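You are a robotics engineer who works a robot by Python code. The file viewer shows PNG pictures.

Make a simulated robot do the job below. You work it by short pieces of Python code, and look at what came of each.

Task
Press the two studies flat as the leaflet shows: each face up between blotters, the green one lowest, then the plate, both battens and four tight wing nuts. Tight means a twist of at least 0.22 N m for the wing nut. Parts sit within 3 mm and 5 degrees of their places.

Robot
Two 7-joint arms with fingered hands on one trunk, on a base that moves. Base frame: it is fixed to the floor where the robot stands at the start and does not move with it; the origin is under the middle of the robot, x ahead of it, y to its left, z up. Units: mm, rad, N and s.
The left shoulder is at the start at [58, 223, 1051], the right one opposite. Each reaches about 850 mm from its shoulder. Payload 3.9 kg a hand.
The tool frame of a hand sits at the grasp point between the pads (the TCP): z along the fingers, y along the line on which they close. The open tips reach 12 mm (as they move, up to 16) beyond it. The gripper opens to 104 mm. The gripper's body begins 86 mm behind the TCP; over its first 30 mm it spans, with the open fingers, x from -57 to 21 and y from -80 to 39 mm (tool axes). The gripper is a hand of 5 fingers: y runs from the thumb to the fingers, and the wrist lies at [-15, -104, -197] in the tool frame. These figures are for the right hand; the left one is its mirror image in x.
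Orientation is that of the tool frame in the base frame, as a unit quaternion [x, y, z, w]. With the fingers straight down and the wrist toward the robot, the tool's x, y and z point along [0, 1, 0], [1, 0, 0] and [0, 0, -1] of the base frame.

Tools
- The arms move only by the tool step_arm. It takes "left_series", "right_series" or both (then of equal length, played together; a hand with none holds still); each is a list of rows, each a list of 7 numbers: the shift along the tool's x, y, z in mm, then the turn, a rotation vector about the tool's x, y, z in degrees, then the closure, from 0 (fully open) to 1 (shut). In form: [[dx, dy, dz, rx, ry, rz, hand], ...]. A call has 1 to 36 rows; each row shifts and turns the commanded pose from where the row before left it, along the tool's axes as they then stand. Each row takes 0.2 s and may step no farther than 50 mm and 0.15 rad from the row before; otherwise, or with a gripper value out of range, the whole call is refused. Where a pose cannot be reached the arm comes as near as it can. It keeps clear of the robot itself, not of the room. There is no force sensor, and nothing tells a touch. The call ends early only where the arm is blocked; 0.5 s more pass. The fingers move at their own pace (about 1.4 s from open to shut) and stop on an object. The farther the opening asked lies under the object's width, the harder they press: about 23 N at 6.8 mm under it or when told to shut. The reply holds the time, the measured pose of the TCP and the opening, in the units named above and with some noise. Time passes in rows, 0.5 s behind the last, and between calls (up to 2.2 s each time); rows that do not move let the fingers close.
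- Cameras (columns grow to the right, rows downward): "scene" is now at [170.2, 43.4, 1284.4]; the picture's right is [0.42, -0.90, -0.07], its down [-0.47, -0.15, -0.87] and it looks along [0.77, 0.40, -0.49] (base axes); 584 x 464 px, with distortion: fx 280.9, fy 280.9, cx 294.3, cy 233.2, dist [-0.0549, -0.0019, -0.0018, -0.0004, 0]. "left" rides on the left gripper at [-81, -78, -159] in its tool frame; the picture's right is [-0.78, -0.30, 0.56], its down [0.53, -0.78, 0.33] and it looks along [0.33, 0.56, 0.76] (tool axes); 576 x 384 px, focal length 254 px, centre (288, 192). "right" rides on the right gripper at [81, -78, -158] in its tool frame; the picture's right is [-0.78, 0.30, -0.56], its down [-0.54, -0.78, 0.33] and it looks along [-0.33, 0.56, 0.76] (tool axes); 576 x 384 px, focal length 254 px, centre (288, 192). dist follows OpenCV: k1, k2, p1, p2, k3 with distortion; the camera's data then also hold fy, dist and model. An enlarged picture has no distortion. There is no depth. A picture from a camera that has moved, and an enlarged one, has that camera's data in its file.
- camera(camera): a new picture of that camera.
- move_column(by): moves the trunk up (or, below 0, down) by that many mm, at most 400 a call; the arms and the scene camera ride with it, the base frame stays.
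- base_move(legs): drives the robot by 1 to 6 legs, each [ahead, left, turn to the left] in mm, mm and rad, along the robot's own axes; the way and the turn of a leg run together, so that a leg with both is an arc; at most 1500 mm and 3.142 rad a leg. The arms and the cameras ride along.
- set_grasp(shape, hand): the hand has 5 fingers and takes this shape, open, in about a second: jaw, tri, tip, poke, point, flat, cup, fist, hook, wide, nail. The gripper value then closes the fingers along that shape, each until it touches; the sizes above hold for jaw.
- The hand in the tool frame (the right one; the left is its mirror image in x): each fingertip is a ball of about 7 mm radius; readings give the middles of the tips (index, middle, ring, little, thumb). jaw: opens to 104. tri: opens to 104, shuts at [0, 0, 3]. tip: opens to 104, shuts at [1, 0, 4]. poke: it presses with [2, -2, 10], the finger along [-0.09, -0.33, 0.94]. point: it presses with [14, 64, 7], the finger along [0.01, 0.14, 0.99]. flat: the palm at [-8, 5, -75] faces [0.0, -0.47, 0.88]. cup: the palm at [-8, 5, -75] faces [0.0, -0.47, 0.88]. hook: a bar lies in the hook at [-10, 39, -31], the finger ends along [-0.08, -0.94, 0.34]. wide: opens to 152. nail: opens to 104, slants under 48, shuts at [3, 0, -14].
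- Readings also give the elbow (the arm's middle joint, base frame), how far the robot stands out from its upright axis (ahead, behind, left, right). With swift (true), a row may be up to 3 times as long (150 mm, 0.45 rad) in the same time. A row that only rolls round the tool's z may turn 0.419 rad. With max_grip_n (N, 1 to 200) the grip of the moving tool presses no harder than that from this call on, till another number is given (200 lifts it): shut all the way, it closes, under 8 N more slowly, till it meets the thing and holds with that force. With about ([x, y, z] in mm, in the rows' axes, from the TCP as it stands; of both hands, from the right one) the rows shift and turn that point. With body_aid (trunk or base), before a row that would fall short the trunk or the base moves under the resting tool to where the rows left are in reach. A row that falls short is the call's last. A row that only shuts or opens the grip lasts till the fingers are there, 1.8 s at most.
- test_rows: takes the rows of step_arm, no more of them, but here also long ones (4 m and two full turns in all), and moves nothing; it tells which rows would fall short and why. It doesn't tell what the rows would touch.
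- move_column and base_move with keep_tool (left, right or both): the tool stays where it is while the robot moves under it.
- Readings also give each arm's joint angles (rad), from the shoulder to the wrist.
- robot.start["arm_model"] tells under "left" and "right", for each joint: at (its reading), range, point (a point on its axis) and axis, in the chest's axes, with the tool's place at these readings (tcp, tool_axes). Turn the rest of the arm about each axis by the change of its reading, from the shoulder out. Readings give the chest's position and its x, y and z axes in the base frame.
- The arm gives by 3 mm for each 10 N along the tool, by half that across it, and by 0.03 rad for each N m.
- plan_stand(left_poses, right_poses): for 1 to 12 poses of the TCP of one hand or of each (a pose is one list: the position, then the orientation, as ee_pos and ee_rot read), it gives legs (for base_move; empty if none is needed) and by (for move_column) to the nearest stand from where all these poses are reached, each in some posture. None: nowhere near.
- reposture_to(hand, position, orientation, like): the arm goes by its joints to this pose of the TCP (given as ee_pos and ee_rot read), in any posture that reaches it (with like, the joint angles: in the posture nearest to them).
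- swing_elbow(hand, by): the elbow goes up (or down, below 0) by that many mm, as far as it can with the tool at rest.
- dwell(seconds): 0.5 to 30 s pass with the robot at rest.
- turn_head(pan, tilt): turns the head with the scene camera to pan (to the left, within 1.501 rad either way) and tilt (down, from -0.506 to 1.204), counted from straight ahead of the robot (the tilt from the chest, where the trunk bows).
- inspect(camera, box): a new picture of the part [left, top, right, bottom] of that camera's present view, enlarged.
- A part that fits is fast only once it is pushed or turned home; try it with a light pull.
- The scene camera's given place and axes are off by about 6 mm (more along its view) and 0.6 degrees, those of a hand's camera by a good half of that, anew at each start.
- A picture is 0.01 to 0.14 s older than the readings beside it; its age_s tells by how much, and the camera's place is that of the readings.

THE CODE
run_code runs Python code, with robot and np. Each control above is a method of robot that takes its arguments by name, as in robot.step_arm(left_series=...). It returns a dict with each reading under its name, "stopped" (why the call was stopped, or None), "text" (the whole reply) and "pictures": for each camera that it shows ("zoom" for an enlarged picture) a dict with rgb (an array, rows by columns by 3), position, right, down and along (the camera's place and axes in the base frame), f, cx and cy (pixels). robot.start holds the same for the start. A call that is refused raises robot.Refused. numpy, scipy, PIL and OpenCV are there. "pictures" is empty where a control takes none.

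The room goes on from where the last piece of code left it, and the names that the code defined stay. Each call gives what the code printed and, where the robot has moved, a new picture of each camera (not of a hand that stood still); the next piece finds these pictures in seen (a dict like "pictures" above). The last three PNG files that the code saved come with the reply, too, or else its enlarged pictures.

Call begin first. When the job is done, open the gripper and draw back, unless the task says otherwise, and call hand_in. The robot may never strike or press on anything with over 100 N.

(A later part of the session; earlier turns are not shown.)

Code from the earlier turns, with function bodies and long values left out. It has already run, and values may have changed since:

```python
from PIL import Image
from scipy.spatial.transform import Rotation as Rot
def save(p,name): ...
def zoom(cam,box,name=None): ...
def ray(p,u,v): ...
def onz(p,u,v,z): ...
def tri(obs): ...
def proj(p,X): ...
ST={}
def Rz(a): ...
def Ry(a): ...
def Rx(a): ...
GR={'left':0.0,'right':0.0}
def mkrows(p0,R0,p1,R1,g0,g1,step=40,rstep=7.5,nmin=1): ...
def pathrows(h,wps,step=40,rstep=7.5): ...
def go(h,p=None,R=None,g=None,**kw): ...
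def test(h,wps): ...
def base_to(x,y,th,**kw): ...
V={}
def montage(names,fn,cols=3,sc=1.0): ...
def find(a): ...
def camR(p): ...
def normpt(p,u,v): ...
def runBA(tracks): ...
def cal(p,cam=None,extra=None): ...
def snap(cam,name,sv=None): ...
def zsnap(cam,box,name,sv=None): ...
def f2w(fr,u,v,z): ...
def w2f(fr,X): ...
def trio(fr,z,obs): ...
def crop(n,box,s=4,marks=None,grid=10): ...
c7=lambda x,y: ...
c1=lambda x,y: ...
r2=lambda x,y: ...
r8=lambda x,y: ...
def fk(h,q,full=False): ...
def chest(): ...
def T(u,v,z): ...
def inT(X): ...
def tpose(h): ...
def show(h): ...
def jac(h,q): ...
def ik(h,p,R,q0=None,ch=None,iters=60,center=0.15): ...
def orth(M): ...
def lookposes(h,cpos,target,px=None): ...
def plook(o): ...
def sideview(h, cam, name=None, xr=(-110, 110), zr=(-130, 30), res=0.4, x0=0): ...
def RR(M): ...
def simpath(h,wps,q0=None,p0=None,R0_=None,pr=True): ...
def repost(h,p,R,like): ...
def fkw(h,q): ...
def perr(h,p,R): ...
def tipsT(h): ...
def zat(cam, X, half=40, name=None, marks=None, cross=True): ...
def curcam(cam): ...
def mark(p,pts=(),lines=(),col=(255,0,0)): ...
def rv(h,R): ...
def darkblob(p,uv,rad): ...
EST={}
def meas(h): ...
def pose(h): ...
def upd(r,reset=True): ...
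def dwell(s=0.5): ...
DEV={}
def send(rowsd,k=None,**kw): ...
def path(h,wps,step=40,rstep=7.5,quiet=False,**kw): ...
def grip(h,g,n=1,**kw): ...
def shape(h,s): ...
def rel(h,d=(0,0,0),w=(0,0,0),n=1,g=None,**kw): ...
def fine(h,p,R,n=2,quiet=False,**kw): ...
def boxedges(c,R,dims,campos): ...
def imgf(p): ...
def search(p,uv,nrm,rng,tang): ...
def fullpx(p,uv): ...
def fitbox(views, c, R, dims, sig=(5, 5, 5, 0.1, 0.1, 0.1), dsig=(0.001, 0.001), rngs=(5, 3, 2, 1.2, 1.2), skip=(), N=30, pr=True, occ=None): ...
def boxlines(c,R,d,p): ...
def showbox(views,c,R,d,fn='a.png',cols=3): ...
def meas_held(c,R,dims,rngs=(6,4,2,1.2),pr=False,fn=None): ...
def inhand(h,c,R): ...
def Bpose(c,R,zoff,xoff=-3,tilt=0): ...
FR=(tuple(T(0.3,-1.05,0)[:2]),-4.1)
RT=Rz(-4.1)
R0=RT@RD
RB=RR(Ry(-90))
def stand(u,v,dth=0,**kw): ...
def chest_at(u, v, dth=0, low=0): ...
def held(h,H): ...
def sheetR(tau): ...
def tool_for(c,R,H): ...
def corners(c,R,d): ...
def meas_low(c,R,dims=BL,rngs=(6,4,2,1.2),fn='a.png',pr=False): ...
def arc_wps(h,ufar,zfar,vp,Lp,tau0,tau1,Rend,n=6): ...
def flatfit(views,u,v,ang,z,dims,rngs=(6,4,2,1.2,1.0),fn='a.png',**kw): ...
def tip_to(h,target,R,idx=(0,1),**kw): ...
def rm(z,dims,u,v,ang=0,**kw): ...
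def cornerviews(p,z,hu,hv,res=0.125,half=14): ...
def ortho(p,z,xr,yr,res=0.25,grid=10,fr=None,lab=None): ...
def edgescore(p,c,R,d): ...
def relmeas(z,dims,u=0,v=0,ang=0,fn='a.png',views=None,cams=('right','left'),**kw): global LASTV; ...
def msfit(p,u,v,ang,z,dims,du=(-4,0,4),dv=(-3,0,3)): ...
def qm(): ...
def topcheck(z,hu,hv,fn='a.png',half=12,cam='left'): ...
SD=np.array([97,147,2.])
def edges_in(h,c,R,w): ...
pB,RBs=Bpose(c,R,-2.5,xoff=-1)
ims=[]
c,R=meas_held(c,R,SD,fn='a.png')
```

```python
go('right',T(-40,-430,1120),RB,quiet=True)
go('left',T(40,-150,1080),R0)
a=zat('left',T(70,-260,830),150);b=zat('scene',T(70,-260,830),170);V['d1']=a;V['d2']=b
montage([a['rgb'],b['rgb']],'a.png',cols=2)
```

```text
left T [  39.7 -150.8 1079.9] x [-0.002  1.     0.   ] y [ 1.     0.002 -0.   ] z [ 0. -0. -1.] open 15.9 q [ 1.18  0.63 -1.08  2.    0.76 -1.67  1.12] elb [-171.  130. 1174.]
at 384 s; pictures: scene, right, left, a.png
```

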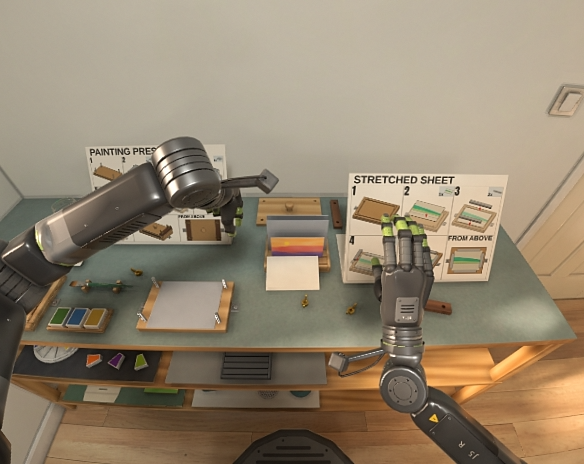

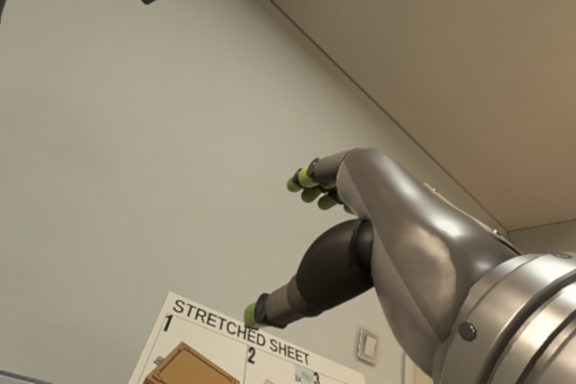

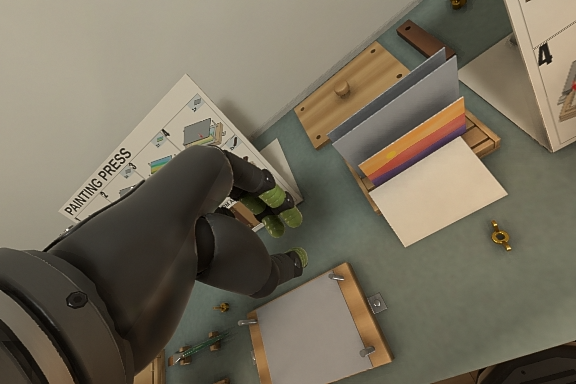

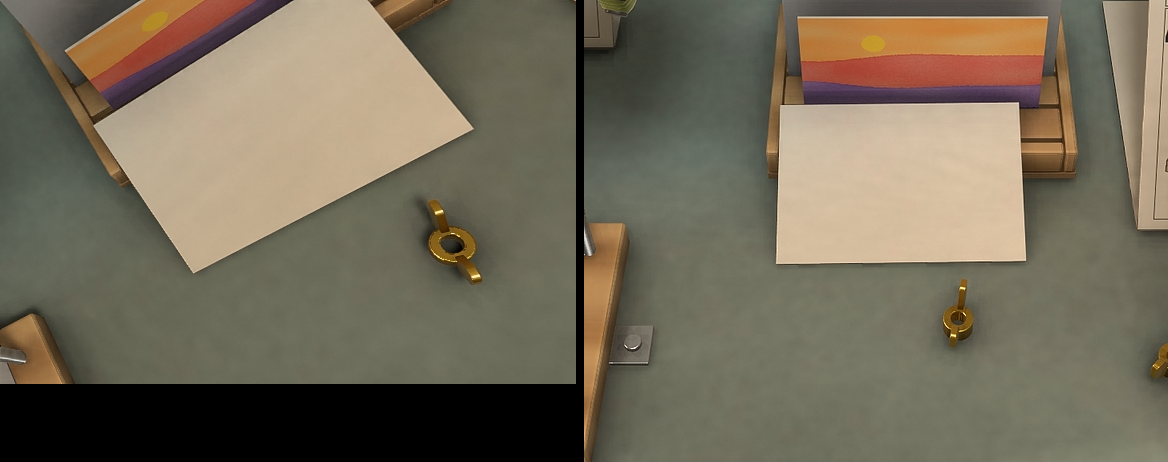

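```python
a,b=V['d1'],V['d2']
C=[tri([(a,*u1),(b,u2[0]-584,u2[1])]) for u1,u2 in[((95,125),(781,105)),((194,272),(777,264)),((473,128),(1025,261))]]
for X,e in C: print(inT(X).round(1),e)
ex=C[1][0]-C[0][0];ey=C[1][0]-C[2][0];Rg=orth(np.c_[ex/np.linalg.norm(ex),ey/np.linalg.norm(ey),np.cross(ex,ey)/np.linalg.norm(np.cross(ex,ey))])
l=snap('left','l')
c,R,d=fitbox([a,b,l],(C[0][0]+C[2][0])/2,Rg,SD);print(corners(c,R,SD))
print('nut1',inT(tri([(a,452,244),(b,958-584,318)])[0]))
print('orange',inT(tri([(a,66,50),(b,798-584,17)])[0]))
showbox([a,b,l],c,R,SD)
```

```text
[ 143.4 -200.1  856.7] [0.3, 0.3]
[  54.3 -200.7  817.9] [0.1, 0.1]
[  55.5 -347.1  819.5] [0.5, 0.5]
c [  99.79 -272.93  838.08] dims [ 97. 147.   2.] axes(T)
 [[-0.926, -0.01, -0.377], [-0.003, 1.0, -0.017], [0.377, -0.015, -0.926]]
 resid [(0, 0, 21, 0.15), (0, 1, 10, -0.5), (0, 2, 28, 0.11), (0, 3, 15, 0.16), (1, 0, 23, 0.1), (1, 1, 22, 0.03), (1, 2, 24, -0.07), (1, 3, 23, -0.02), (2, 0, 18, -0.21), (2, 1, 0, -0.98), (2, 2, 28, -0.17), (2, 3, 30, 0.02)]
[[  54.6 -199.9  818.5]
 [  55.1 -346.9  821.1]
 [ 145.  -346.   857.6]
 [ 144.5 -199.   855.1]]
nut1 [  12.268 -305.73   828.283]
orange [ 157.953 -213.268  920.075]
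at 384 s; pictures: a.png
```

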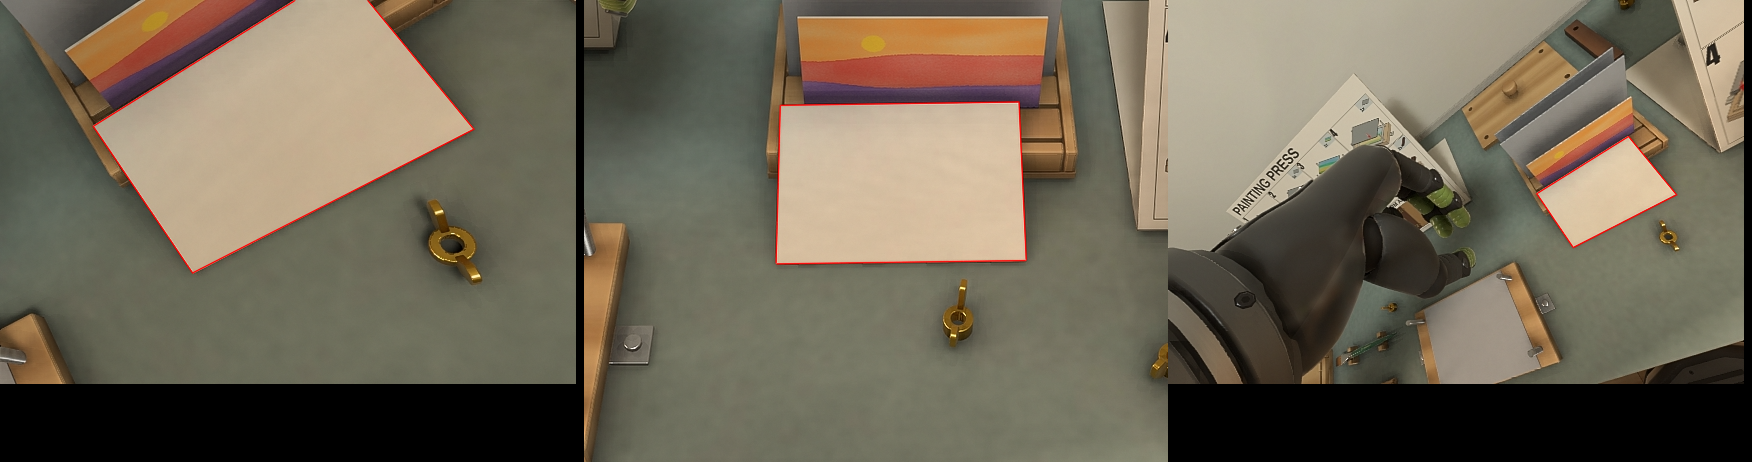

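```python
N1=T(12,-305.7,828)
ims=[]
for i,(p,R) in enumerate([(T(0,-230,960),R0),(T(-40,-270,900),RR(Ry(-30))),(T(-30,-240,900),RR(Rz(-40)))]):
    go('left',p,R,quiet=True);dwell(.5);ims.append(zat('left',N1,32,'N%d'%i)['rgb'])
ims.append(zat('scene',N1,32,'N3')['rgb'])
montage(ims,'a.png',cols=2)
```

```text
at 390 s; pictures: scene, right, left, a.png
```

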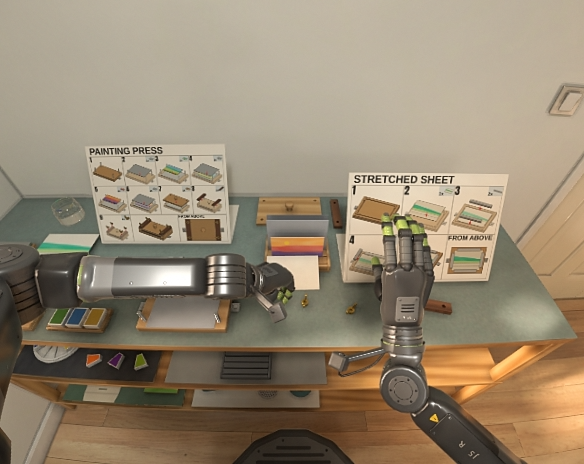

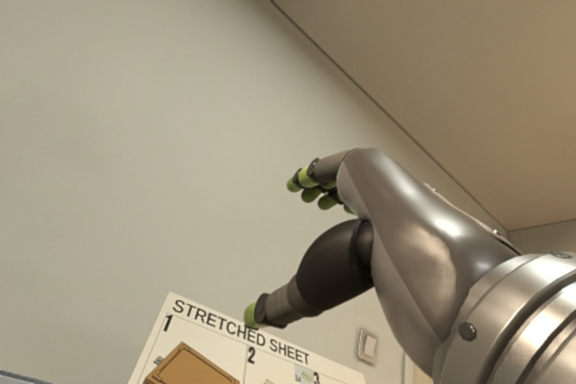

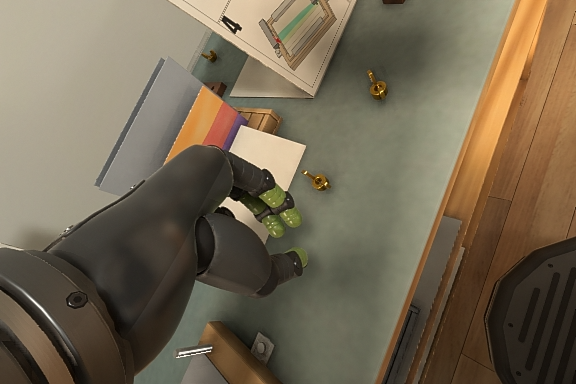

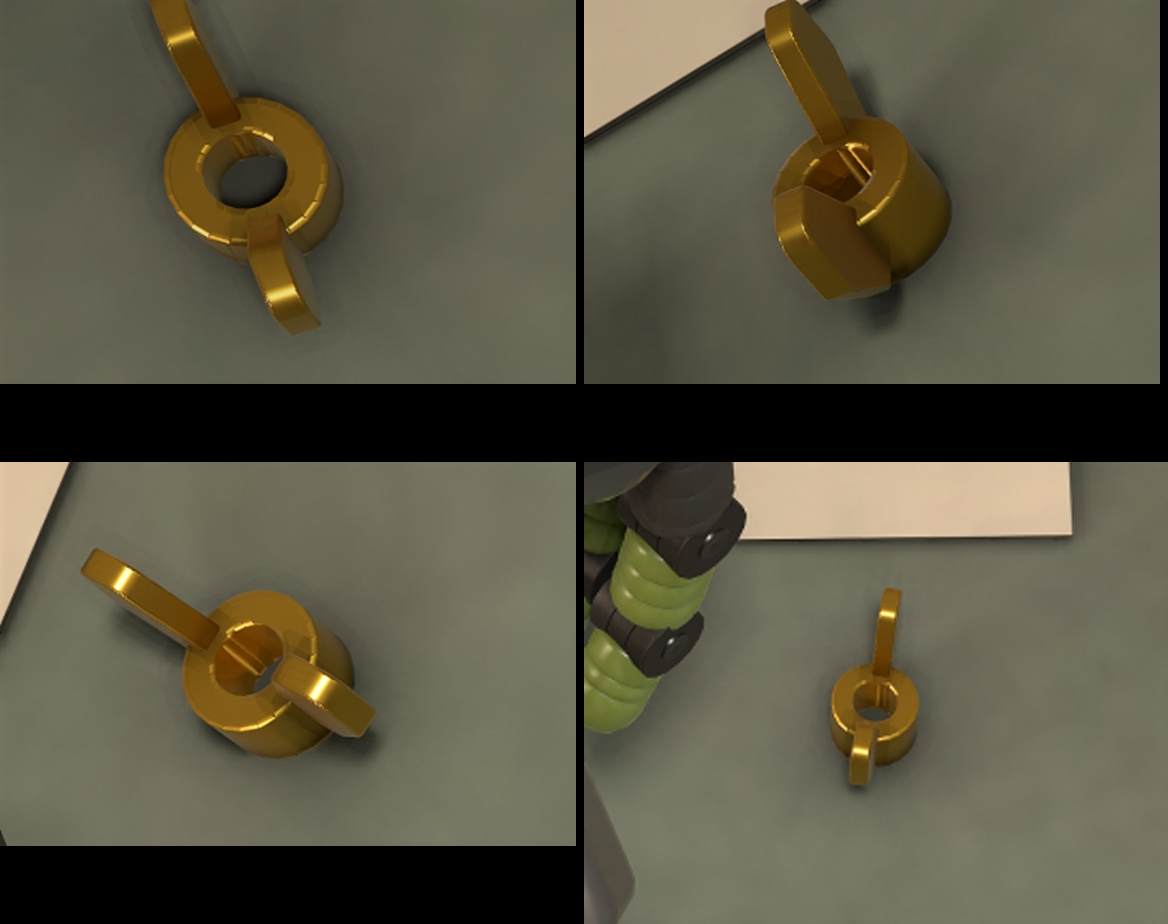

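```python
n0,n1,n2,n3=[V['N%d'%i] for i in range(4)]
P=dict(top=[(n0,246,170),(n1,839-584,173),(n2,249,660-462),(n3,875-584,701-462)],
 nearpeak=[(n0,286,293),(n1,793-584,230),(n2,322,694-462),(n3,860-584,762-462)],
 nearend=[(n0,303,328),(n1,836-584,296),(n2,365,724-462)],
 farpeak=[(n0,180,35),(n1,783-584,33),(n2,125,579-462),(n3,889-584,606-462)],
 farroot=[(n0,227,121),(n1,833-584,139),(n2,211,638-462),(n3,882-584,673-462)],
 nearroot=[(n0,264,220),(n1,793-584,192),(n2,280,668-462)])
Q={}
for k,o in P.items(): X,e=tri(o);Q[k]=inT(X);print(k,Q[k].round(1),e,(Q[k]-Q['top']).round(1))
z=Q['top'][2]
montage([ortho(p,z,(-12,36),(-324,-288),0.1,2,FR) for p in(n0,n1,n2)],'a.png')
```

```text
top [  10.4 -305.   829.8] [0.4, 1.3, 1.9, 0.8] [0. 0. 0.]
nearpeak [  -7.  -301.4  840.1] [0.6, 1.7, 2.0, 0.9] [-17.4   3.6  10.3]
nearend [  -8.3 -300.8  831.5] [0.3, 1.2, 1.3] [-18.7   4.3   1.8]
farpeak [  23.8 -307.7  840.3] [0.5, 1.1, 2.3, 1.7] [13.4 -2.6 10.5]
farroot [  16.2 -306.2  829.9] [0.3, 0.9, 1.8, 1.2] [ 5.8 -1.2  0.2]
nearroot [   1.1 -302.9  838.1] [1.3, 1.3, 2.0] [-9.3  2.2  8.4]
at 390 s; pictures: a.png
```

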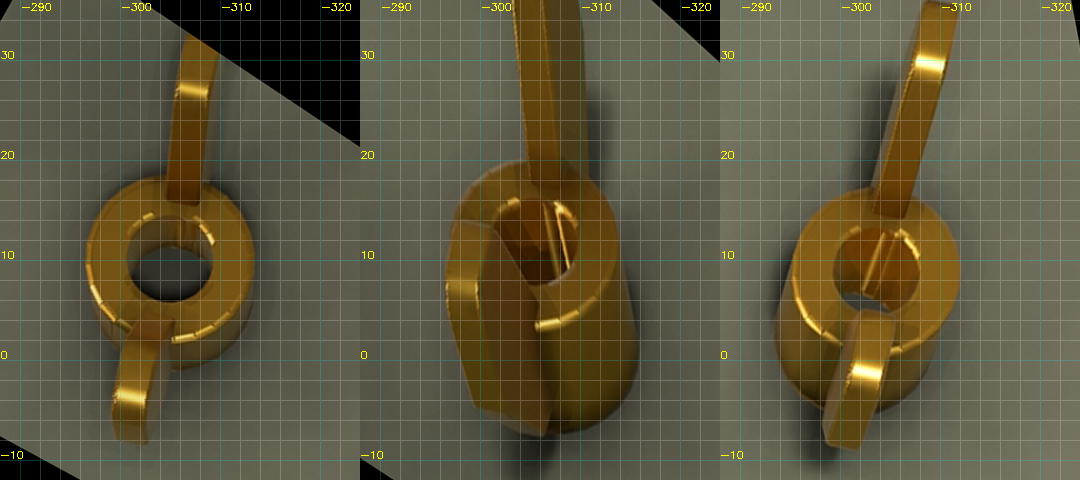

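```python
ZT=819.0
go('right',T(-130,-640,1130),RB,quiet=True)
RN=RR(Rz(-101));NP=np.array([10.4,-305.0])
test('left',[(T(*NP,900),RN),(T(*NP,834),RN),(T(-65,-475,870),RN),(T(-65,-475,834),RN)])
path('left',[(T(0,-290,910),RR(Rz(-70)),0.70),(T(*NP,890),RN)],quiet=True)
fine('left',T(*NP,865),RN);dwell(.5);print(tipsT('left'))
p=zat('left',T(*NP,830),40,'t');Image.fromarray(mark(p,[T(*NP,830)])).save('a.png')
```

```text
every row is in reach
left fingertips at the last pose, as now bent (base frame): [[1008.0, 114.0, 832.0], [1024.0, 109.0, 832.0], [1045.0, 126.0, 892.0], [1056.0, 124.0, 898.0], [1023.0, 140.0, 833.0]]
left T [  10.7 -305.2  864.9] x [ 0.982 -0.19   0.001] y [-0.19  -0.982 -0.   ] z [ 0.001 -0.    -1.   ] open 30.6 q [ 1.22  0.29 -1.68  1.21  1.91 -0.86 -1.08] elb [-128.   25. 1159.]
[[  -0.7 -325.   861.2]
 [  14.7 -329.6  860.7]
 [  36.3 -303.2  921.2]
 [  48.  -305.1  927.4]
 [  15.1 -282.3  862.2]]
at 397 s; pictures: scene, right, left, a.png
```

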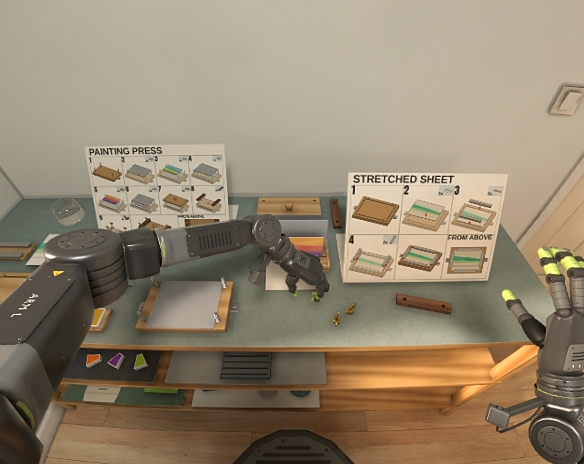

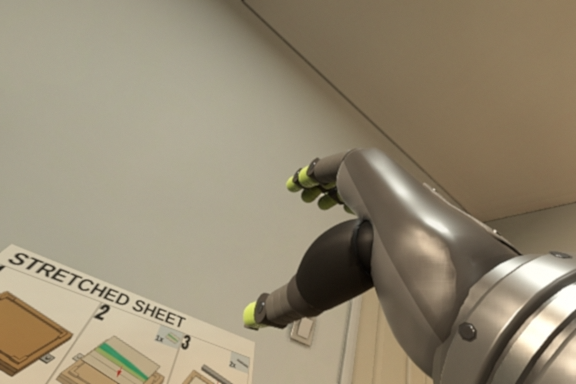

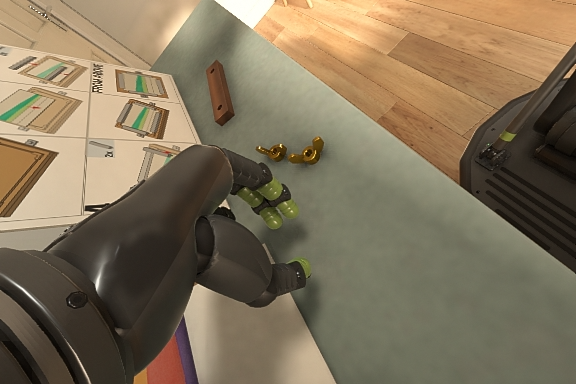

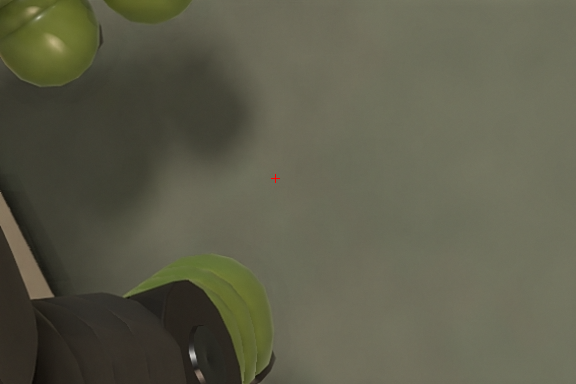

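```python
print(DEV,ST['chest position'],ST['time_s'])
import os,glob
print(sorted(os.listdir('.'))[-12:])
rel('left',(0,0,60),n=6);show('left');print(DEV['left'])
a=zat('left',T(-40,-400,830),70,'n1');b=zat('scene',T(-40,-400,830),70,'n2');s=zat('scene',T(60,-290,830),170)
montage([a['rgb'],b['rgb'],mark(s,lines=boxlines(c,R,SD,s))],'a.png')
```

```text
{'left': (array([ 0.951, -0.501, -0.2  ]), array([-0.241, -3.991,  2.933])), 'right': (array([-0.468,  2.41 ,  3.3  ]), array([ 3.105, -2.89 , -1.446]))} [628.3, 356.1, 1270.9] 397.0
['.link', '.mark', '.new', '.shown', 'a.png', 'b.png', 'c.png', 'now.json', 'pics', 'printed.txt']
left T [  10.6 -304.9  925.2] x [ 0.982 -0.189  0.003] y [-0.189 -0.982 -0.   ] z [ 0.003 -0.    -1.   ] open 30.6 q [ 1.33  0.34 -1.68  1.34  1.92 -0.9  -0.97] elb [-122.   39. 1196.]
(array([-0.211,  0.689,  0.76 ]), array([-0.288, -4.789,  2.053]))
at 399 s; pictures: scene, left, a.png
```

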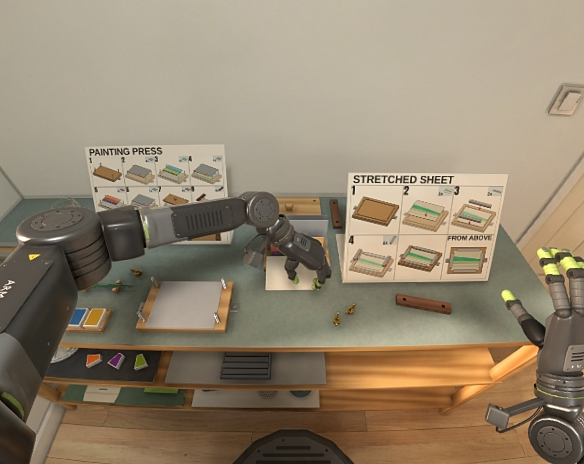

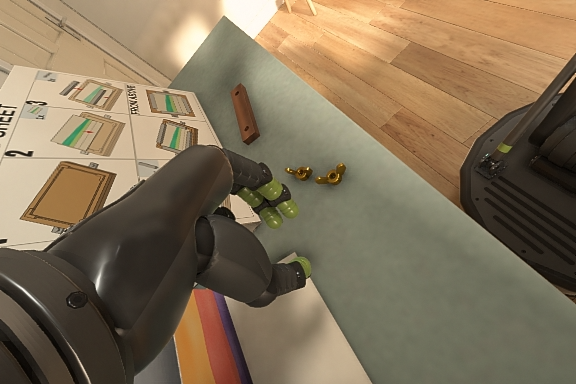

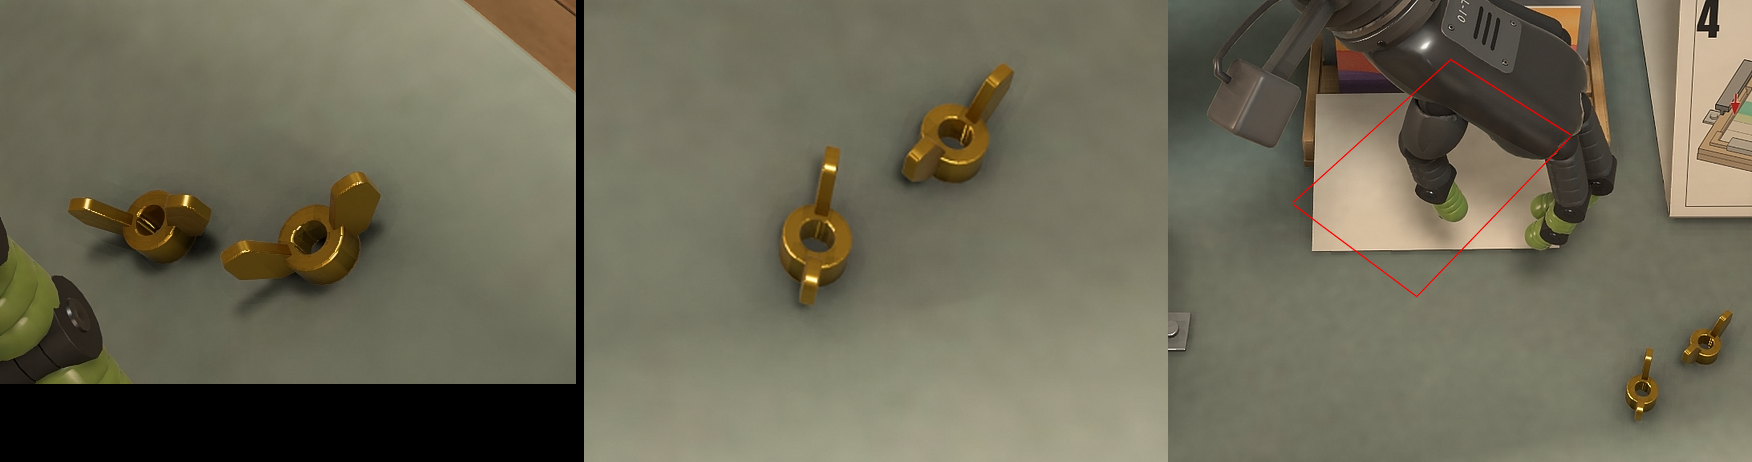

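```python
cg,Rg=T(99.8,-272.9,838.1),orth(RT@np.array([[-0.926,-0.01,-0.377],[-0.003,1.0,-0.017],[0.377,-0.015,-0.926]]).T)
def send(rowsd,k=None,**kw):
    pre={h:pose(h) for h in('left','right')}
    r=upd(robot.step_arm(**{h+'_series':v for h,v in rowsd.items()},**kw),False)
    for h,rows in rowsd.items():
        p,R=pre[h];L=0
        for w in rows:
            p=p+R@np.array(w[:3]);R=R@Rot.from_rotvec(np.radians(w[3:6])).as_matrix();L+=np.linalg.norm(w[:3])+3*np.linalg.norm(w[3:6])
        pm,Rm=meas(h)
        if k is None and np.linalg.norm(pm-p)>5 and not r.get('stopped'):
            print('note: off by',(RT.T@(pm-p)).round(1));dwell(0.5);pm,Rm=meas(h)
        dv=Rot.from_matrix(Rm@R.T).as_rotvec();DEV[h]=(RT.T@(pm-p),RT.T@dv*1000)
        kk=k if k is not None else (0.0 if L==0 else 0.3 if L<60 else 0.7)
        if r.get('stopped') or (k is None and np.linalg.norm(pm-p)>5): kk=1
        EST[h]=(p+kk*(pm-p),Rot.from_rotvec(kk*dv).as_matrix()@R);GR[h]=rows[-1][6]
    return r
RQ=RR(Ry(-12))
go('left',T(40,-320,950),RQ,step=20,rstep=5)
shape('left','poke');dwell(.5);print(ST['left_fingertips'])
tip_to('left',T(88,-360,880),RQ,idx=(0,),step=15);tip_to('left',T(88,-360,862),RQ,idx=(0,),step=8);print(tipsT('left'))
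s=zat('scene',T(70,-290,830),150);l=zat('left',T(88,-340,835),80)
montage([mark(p,lines=boxlines(cg,Rg,SD,p)) for p in(s,l)],'a.png',cols=2)
```

```text
left T [  39.8 -319.   949.9] x [ 0.003  1.    -0.   ] y [ 0.978 -0.003  0.208] z [ 0.208 -0.001 -0.978] open 30.6 q [ 1.16  0.22 -1.6   1.73  0.3  -1.51  1.58] elb [-133.   -0. 1141.]
[[-2.5, 1.0, 3.8], [8.6, -3.7, -47.2], [25.0, -7.3, -54.8], [37.5, -7.6, -60.1], [-6.2, -3.1, -41.4]]
left T [  87.4 -355.7  884. ] x [-0.002  1.     0.001] y [0.979 0.002 0.206] z [ 0.206  0.001 -0.979] open 0.0 q [ 1.09  0.05 -1.63  1.34  0.25 -1.29  1.57] elb [-139.  -54. 1120.]
left T [  86.5 -358.4  865.8] x [0.    1.    0.001] y [ 0.978 -0.     0.208] z [ 0.208  0.001 -0.978] open 0.0 q [ 1.06  0.03 -1.65  1.28  0.22 -1.25  1.58] elb [-145.  -64. 1111.]
[[  88.3 -360.9  862.3]
 [  73.1 -349.8  911.2]
 [  68.  -333.4  917.9]
 [  65.4 -321.   926.4]
 [  74.9 -364.6  905.7]]
at 408 s; pictures: scene, left, a.png
```

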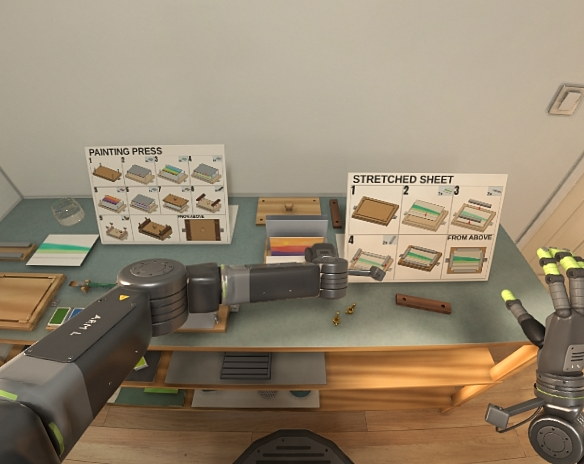

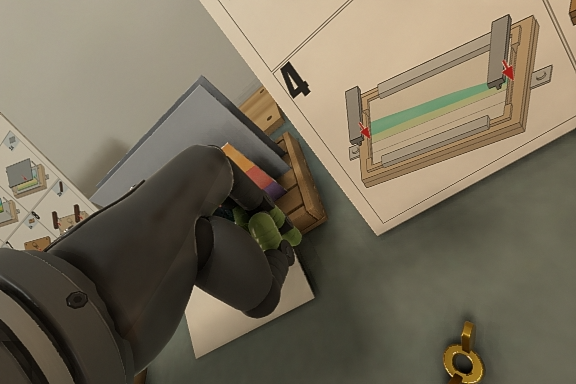

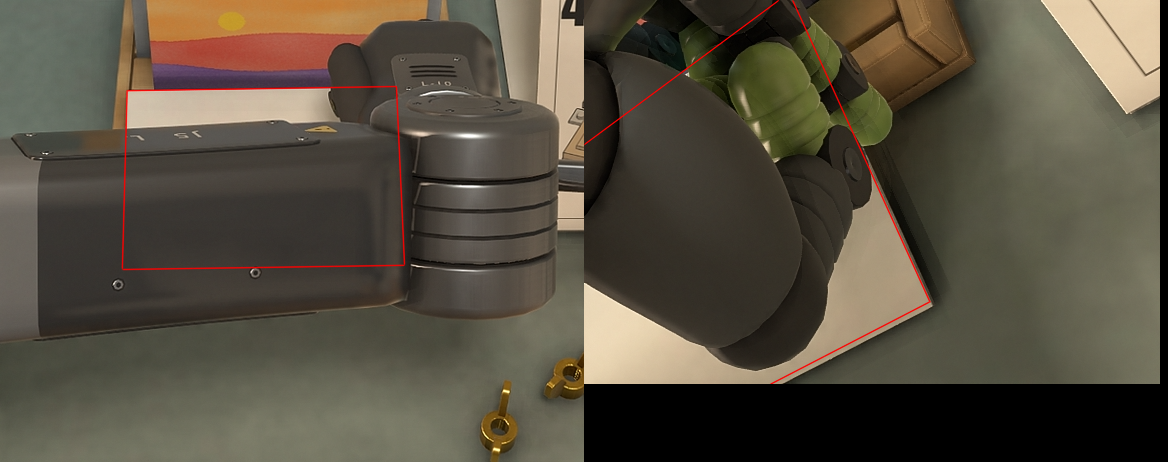

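```python
tip_to('left',T(88,-359,835),RQ,idx=(0,),step=6);print(DEV['left'][0])
tip_to('left',T(88,-353,835),RQ,idx=(0,),step=3)
tip_to('left',T(58,-332,831),RQ,idx=(0,),step=3);print(DEV['left'][0])
rel('left',(0,-6,0));rel('left',(0,0,50),n=4)
go('left',T(20,-170,1000),R0,step=25)
vs=[zat('left',T(80,-260,830),150),zat('scene',T(80,-260,830),170)];V['d1'],V['d2']=vs
montage([mark(p,lines=boxlines(cg,Rg,SD,p)) for p in vs],'a.png',cols=2)
```

```text
left T [  85.9 -357.1  837.9] x [0.    1.    0.001] y [ 0.978 -0.     0.208] z [ 0.208  0.001 -0.978] open 0.0 q [ 1.03  0.01 -1.68  1.22  0.19 -1.2   1.61] elb [-149.  -66. 1098.]
[-1.098 -2.061 -1.909]
left T [  86.1 -350.9  838.7] x [-0.     1.    -0.001] y [0.978 0.    0.207] z [ 0.207 -0.001 -0.978] open 0.0 q [ 1.03  0.03 -1.68  1.24  0.18 -1.19  1.62] elb [-149.  -62. 1102.]
left T [  55.6 -329.8  834.4] x [-0.     1.    -0.001] y [0.978 0.    0.207] z [ 0.207 -0.001 -0.978] open 0.0 q [ 1.    0.12 -1.69  1.41  0.13 -1.27  1.65] elb [-157.  -32. 1093.]
[-2.091 -0.905 -0.309]
left T [  18.1 -169.9  999.2] x [0.002 1.    0.001] y [ 1.    -0.002  0.005] z [ 0.005  0.001 -1.   ] open 0.0 q [ 1.26  0.67 -1.47  2.04  0.67 -1.46  1.38] elb [-172.  137. 1189.]
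at 418 s; pictures: scene, right, left, a.png
```

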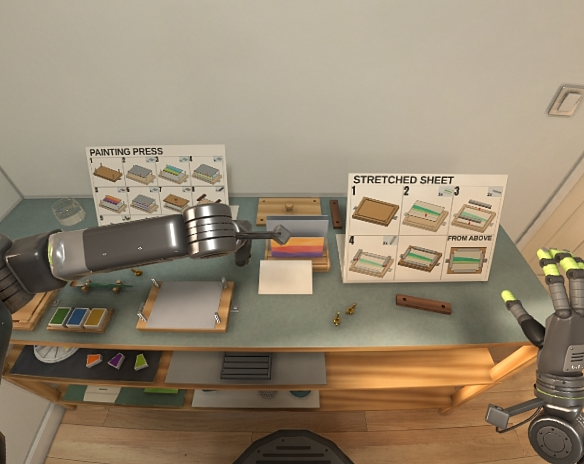

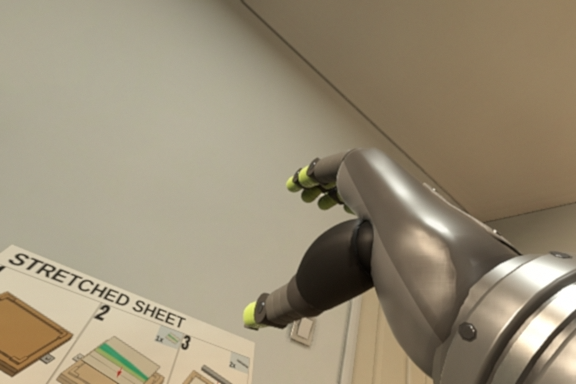

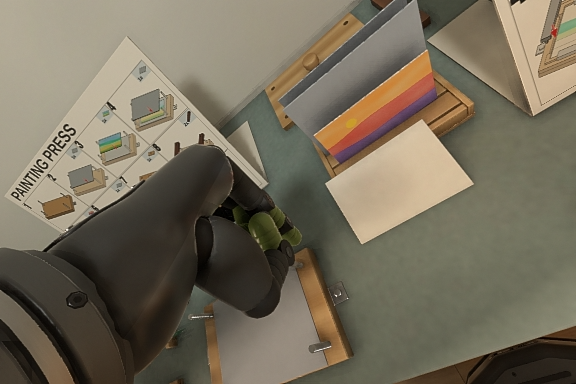

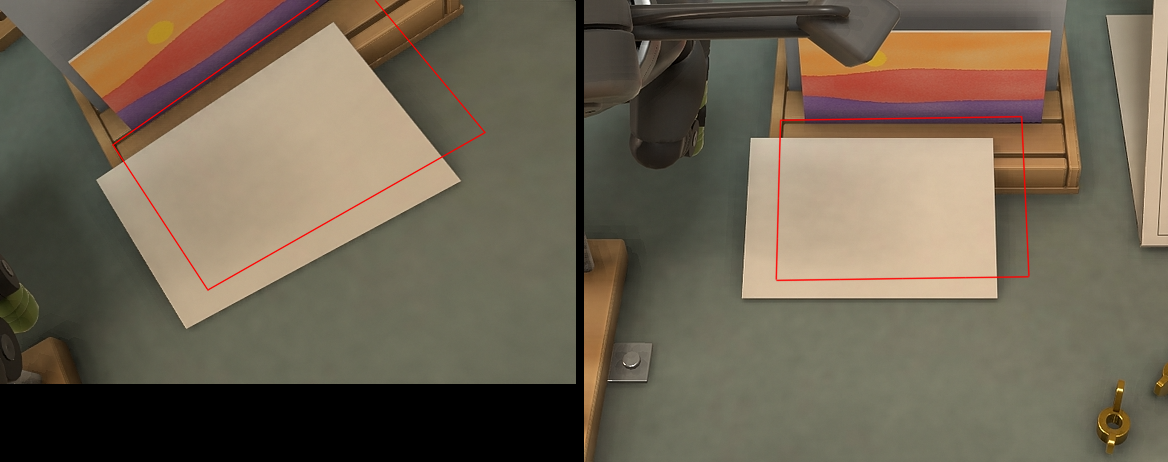

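```python
a,b=V['d1'],V['d2']
cg,Rg,_=fitbox([a,b],cg+RT@np.array([-13,19,-2]),RT@Ry(3)@RT.T@Rg,SD,rngs=(8,5,3,2,1.2));Cg=corners(cg,Rg,SD);print(Cg)
shape('left','wide');grip('left',1-120/152);dwell(.5);print(ST['left_fingertips'])
vc=Cg[:,1].mean();uf=Cg[2:,0].mean();zf=Cg[2:,2].mean()
F3=(0,1,2)
tip_to('left',T(uf+5,vc,950),R0,idx=F3,step=20)
tip_to('left',T(uf+9,vc,885),R0,idx=F3,step=8);print(tipsT('left'))
l=zat('left',T(uf,vc,860),60);save(l,'a.png')
```

```text
c [  86.42 -254.53  837.22] dims [ 97. 147.   2.] axes(T)
 [[-0.95, 0.001, -0.312], [-0.0, 1.0, 0.004], [0.312, 0.004, -0.95]]
 resid [(0, 0, 28, 0.03), (0, 1, 23, 0.17), (0, 3, 1, -1.03), (1, 0, 29, -0.05), (1, 1, 25, -0.12), (1, 2, 15, 0.31), (1, 3, 26, -0.05)]
[[  40.3 -181.   822.4]
 [  40.3 -328.   821.8]
 [ 132.5 -328.1  852. ]
 [ 132.5 -181.1  852.7]]
[[-5.6, 66.9, -1.8], [11.0, 67.1, 0.4], [27.6, 68.1, -3.5], [42.6, 65.0, -24.1], [-0.5, -66.7, -3.2]]
left T [  73.1 -265.7  947.3] x [-0.006  1.     0.003] y [ 1.     0.006 -0.001] z [-0.001  0.003 -1.   ] open 118.2 q [ 1.22  0.32 -1.51  1.62  0.6  -1.38  1.37] elb [-132.   34. 1161.]
left T [  72.6 -266.   884.5] x [ 0.     1.    -0.002] y [ 1. -0.  0.] z [ 0.    -0.002 -1.   ] open 118.2 q [ 1.12  0.31 -1.57  1.53  0.5  -1.26  1.4 ] elb [-140.   30. 1136.]
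[[ 139.5 -271.6  886.3]
 [ 139.7 -255.   884.1]
 [ 140.7 -238.4  888. ]
 [ 137.6 -223.4  908.5]
 [   5.9 -266.5  887.7]]
at 425 s; pictures: scene, right, left, a.png
```

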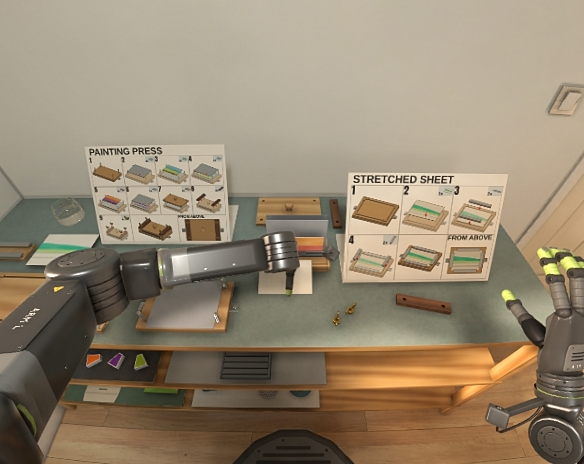

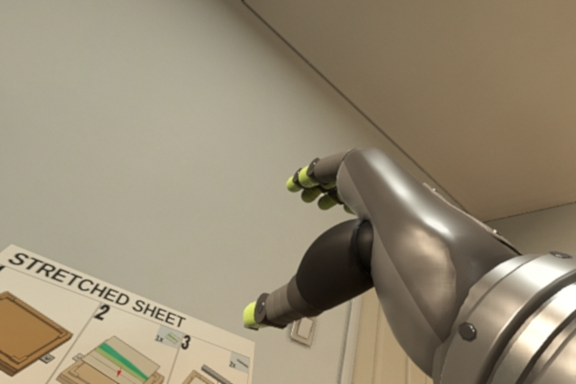

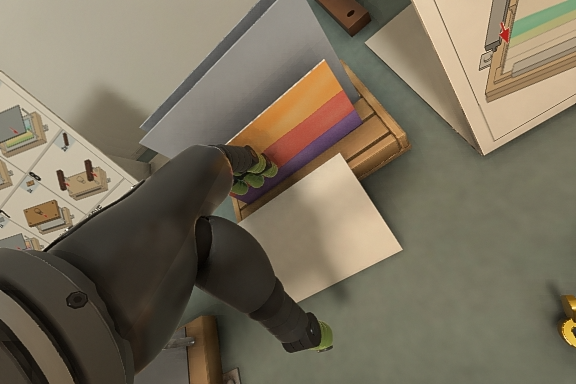

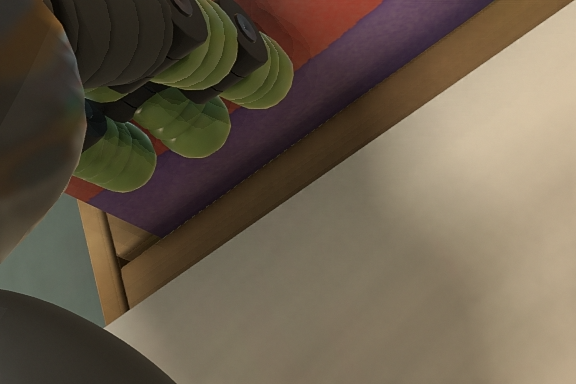

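```python
rel('left',(1.5,6,-28.5),n=7);print(tipsT('left'),DEV['left'][0])
rel('left',(-12,0,-0.7),n=5,k=0);print(tipsT('left'),DEV['left'][0]);a=snap('left','l')
rel('left',(-16,0,-0.5),n=8,k=0);print(tipsT('left'),DEV['left'][0]);save(a,'a.png')
```

```text
[[ 141.3 -265.4  857.7]
 [ 140.  -248.6  855.8]
 [ 142.5 -232.1  859.3]
 [ 139.4 -217.1  879.9]
 [   7.7 -260.2  859.1]] [ 1.139  0.768 -0.41 ]
[[ 129.3 -265.4  857. ]
 [ 129.4 -248.6  856.6]
 [ 130.5 -232.1  858.6]
 [ 127.4 -217.1  879.2]
 [  -4.3 -260.2  858.4]] [-0.854  2.166  0.413]
[[ 113.3 -265.4  856.5]
 [ 113.4 -248.6  856.1]
 [ 114.5 -232.1  858.1]
 [ 111.4 -217.1  878.7]
 [ -20.3 -260.2  857.9]] [ 0.121  0.587 -0.187]
at 430 s; pictures: scene, left, a.png
```

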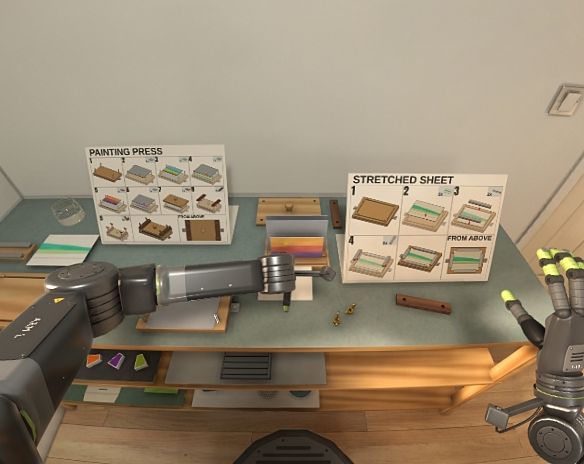

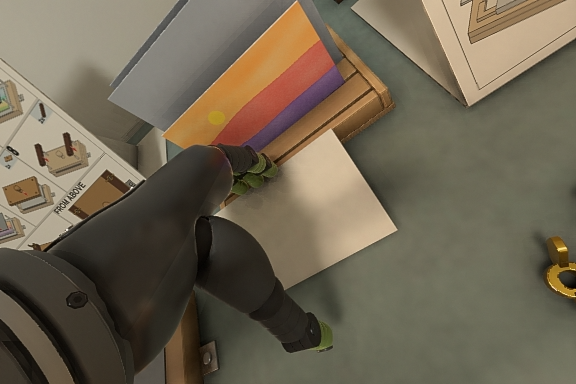

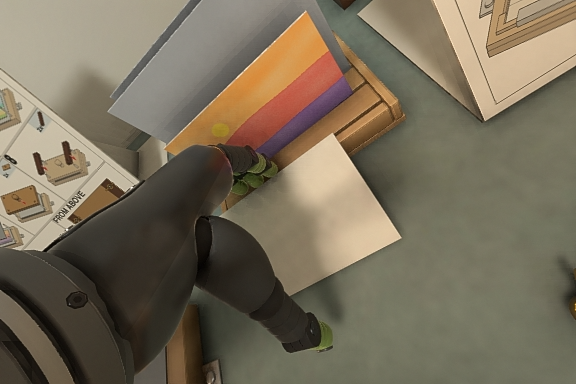

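```python
l=snap('left','l');s=zat('scene',T(60,-260,830),150)
cg2,Rg2,_=fitbox([l,s],T(66,-254.5,833),RT@Ry(3)@RT.T@Rg,SD,rngs=(8,5,3,2,1.2));print(corners(cg2,Rg2,SD))
z=zat('left',T(115,-310,845),40)
showbox([l,s,z],cg2,Rg2,SD)
```

```text
c [  68.29 -254.74  834.76] dims [ 97. 147.   2.] axes(T)
 [[-0.973, -0.0, -0.231], [0.0, 1.0, -0.001], [0.231, -0.001, -0.973]]
 resid [(0, 0, 22, 0.0), (0, 1, 18, 0.01), (0, 3, 29, 0.0), (1, 0, 21, -0.02), (1, 1, 3, -0.03), (1, 3, 24, -0.01)]
[[  21.1 -181.2  823.4]
 [  21.1 -328.2  823.6]
 [ 115.5 -328.2  846.1]
 [ 115.5 -181.2  845.9]]
at 430 s; pictures: a.png
```

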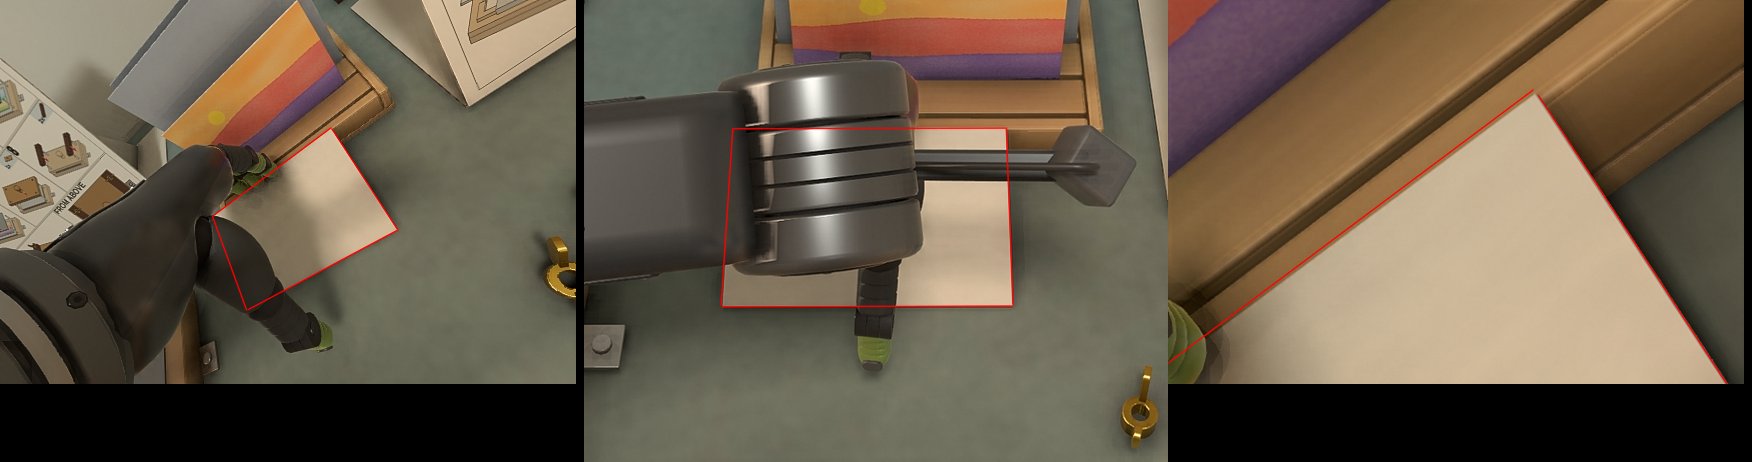

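```python
rel('left',(0,0,25),n=3)
tip_to('left',T(102,-168,880),R0,idx=(0,),step=20)
tip_to('left',T(102,-168,836),R0,idx=(0,),step=8);print(tipsT('left'))
def touch_down(h,step=1.0,nmax=10,thr=1.2,back=0.0):
    zs=[]
    for i in range(nmax):
        rel(h,(0,0,-step),k=0);zs.append((round(tpose(h)[0][2],1),round(DEV[h][0][2],1)))
        if len(zs)>1 and zs[-1][1]>thr and zs[-1][1]+zs[-2][1]>thr*1.2: break
    print(zs);return zs
zs=touch_down('left');print(tipsT('left'))
```

```text
left T [  35.4 -162.4  878.1] x [0.001 1.    0.003] y [ 1.    -0.001 -0.001] z [-0.001  0.003 -1.   ] open 118.6 q [ 1.09  0.63 -1.6   1.81  0.46 -1.21  1.42] elb [-184.  124. 1143.]
left T [  34.8 -162.5  834.6] x [0.001 1.    0.   ] y [ 1.    -0.001 -0.   ] z [ 0. -0. -1.] open 118.6 q [ 1.02  0.6  -1.61  1.72  0.38 -1.13  1.44] elb [-192.  119. 1124.]
[[ 101.7 -168.1  836.4]
 [ 101.8 -151.3  836.1]
 [ 102.9 -134.9  838.1]
 [  99.8 -119.9  858.8]
 [ -31.9 -163.   837.8]]
[(np.float64(833.6), np.float64(0.4)), (np.float64(832.6), np.float64(1.3))]
[[ 101.7 -168.1  834.4]
 [ 101.8 -151.3  834.1]
 [ 102.9 -134.9  836.1]
 [  99.8 -119.9  856.8]
 [ -31.9 -163.   835.8]]
at 435 s; pictures: scene, left
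```

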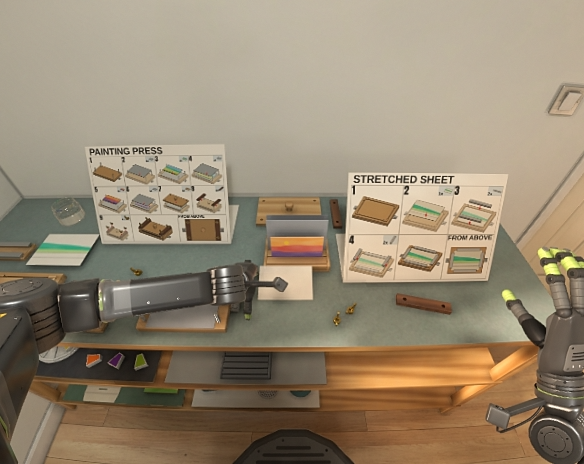

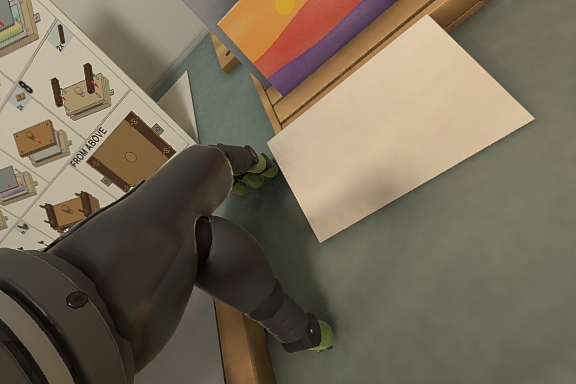

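```python
def touch_down(h,step=1.0,nmax=10,thr=2.2):
    zs=[]
    for i in range(nmax):
        rel(h,(0,0,-step),k=0);zs.append((float(round(tpose(h)[0][2],1)),float(round(DEV[h][0][2],1))))
        if len(zs)>1 and zs[-1][1]>thr and zs[-1][1]+zs[-2][1]>thr*1.4: break
    print(zs);zc=np.mean([a+b for a,b in zs[-2:]]);print('contact at TCP z',zc);return zc
zc=touch_down('left');print(tipsT('left'))
```

```text
[(831.6, 2.2), (830.6, 1.0), (829.6, 1.9), (828.6, 1.7), (827.6, 0.2), (826.6, -0.8), (825.6, 0.5), (824.6, 1.2), (823.6, 2.4)]
contact at TCP z 825.9000000000001
[[ 101.7 -168.1  825.4]
 [ 102.  -151.3  825.3]
 [ 102.9 -134.9  827.1]
 [  99.8 -119.9  847.8]
 [ -32.2 -162.4  826.8]]
at 439 s; pictures: scene, right, left
```

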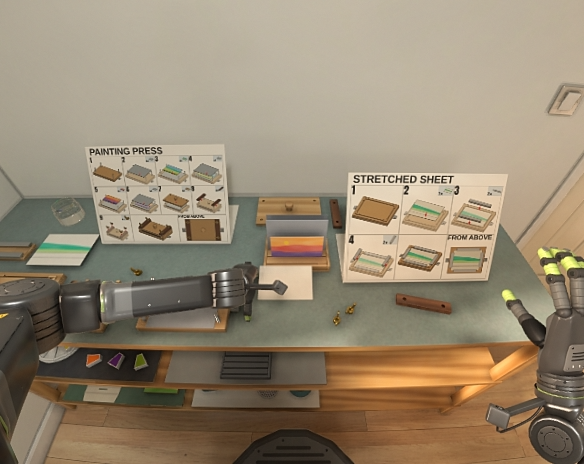

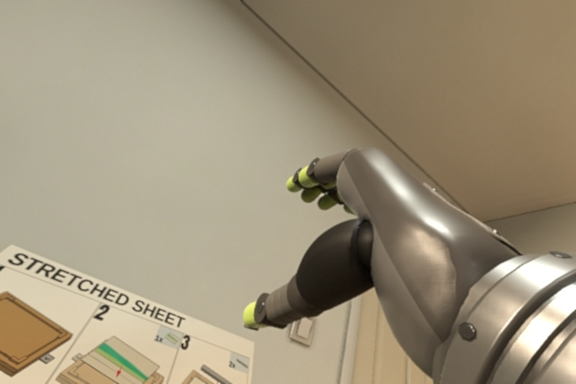

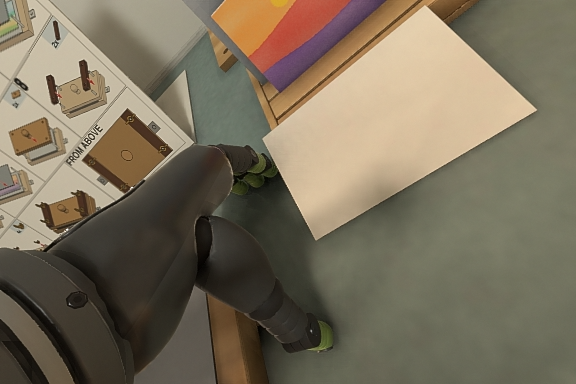

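```python
rel('left',(0,0,2.6),k=0)
rel('left',(0,-5,0),n=2,k=0)
rel('left',(-30,-22,0),n=12,k=0);print(DEV['left'][0],tipsT('left'))
```

```text
[-0.224  1.308  0.15 ] [[  71.7 -195.1  828. ]
 [  72.1 -178.4  826.7]
 [  72.9 -161.9  829.7]
 [  69.8 -146.9  850.4]
 [ -62.2 -189.4  829.4]]
at 444 s; pictures: scene, right, left
```

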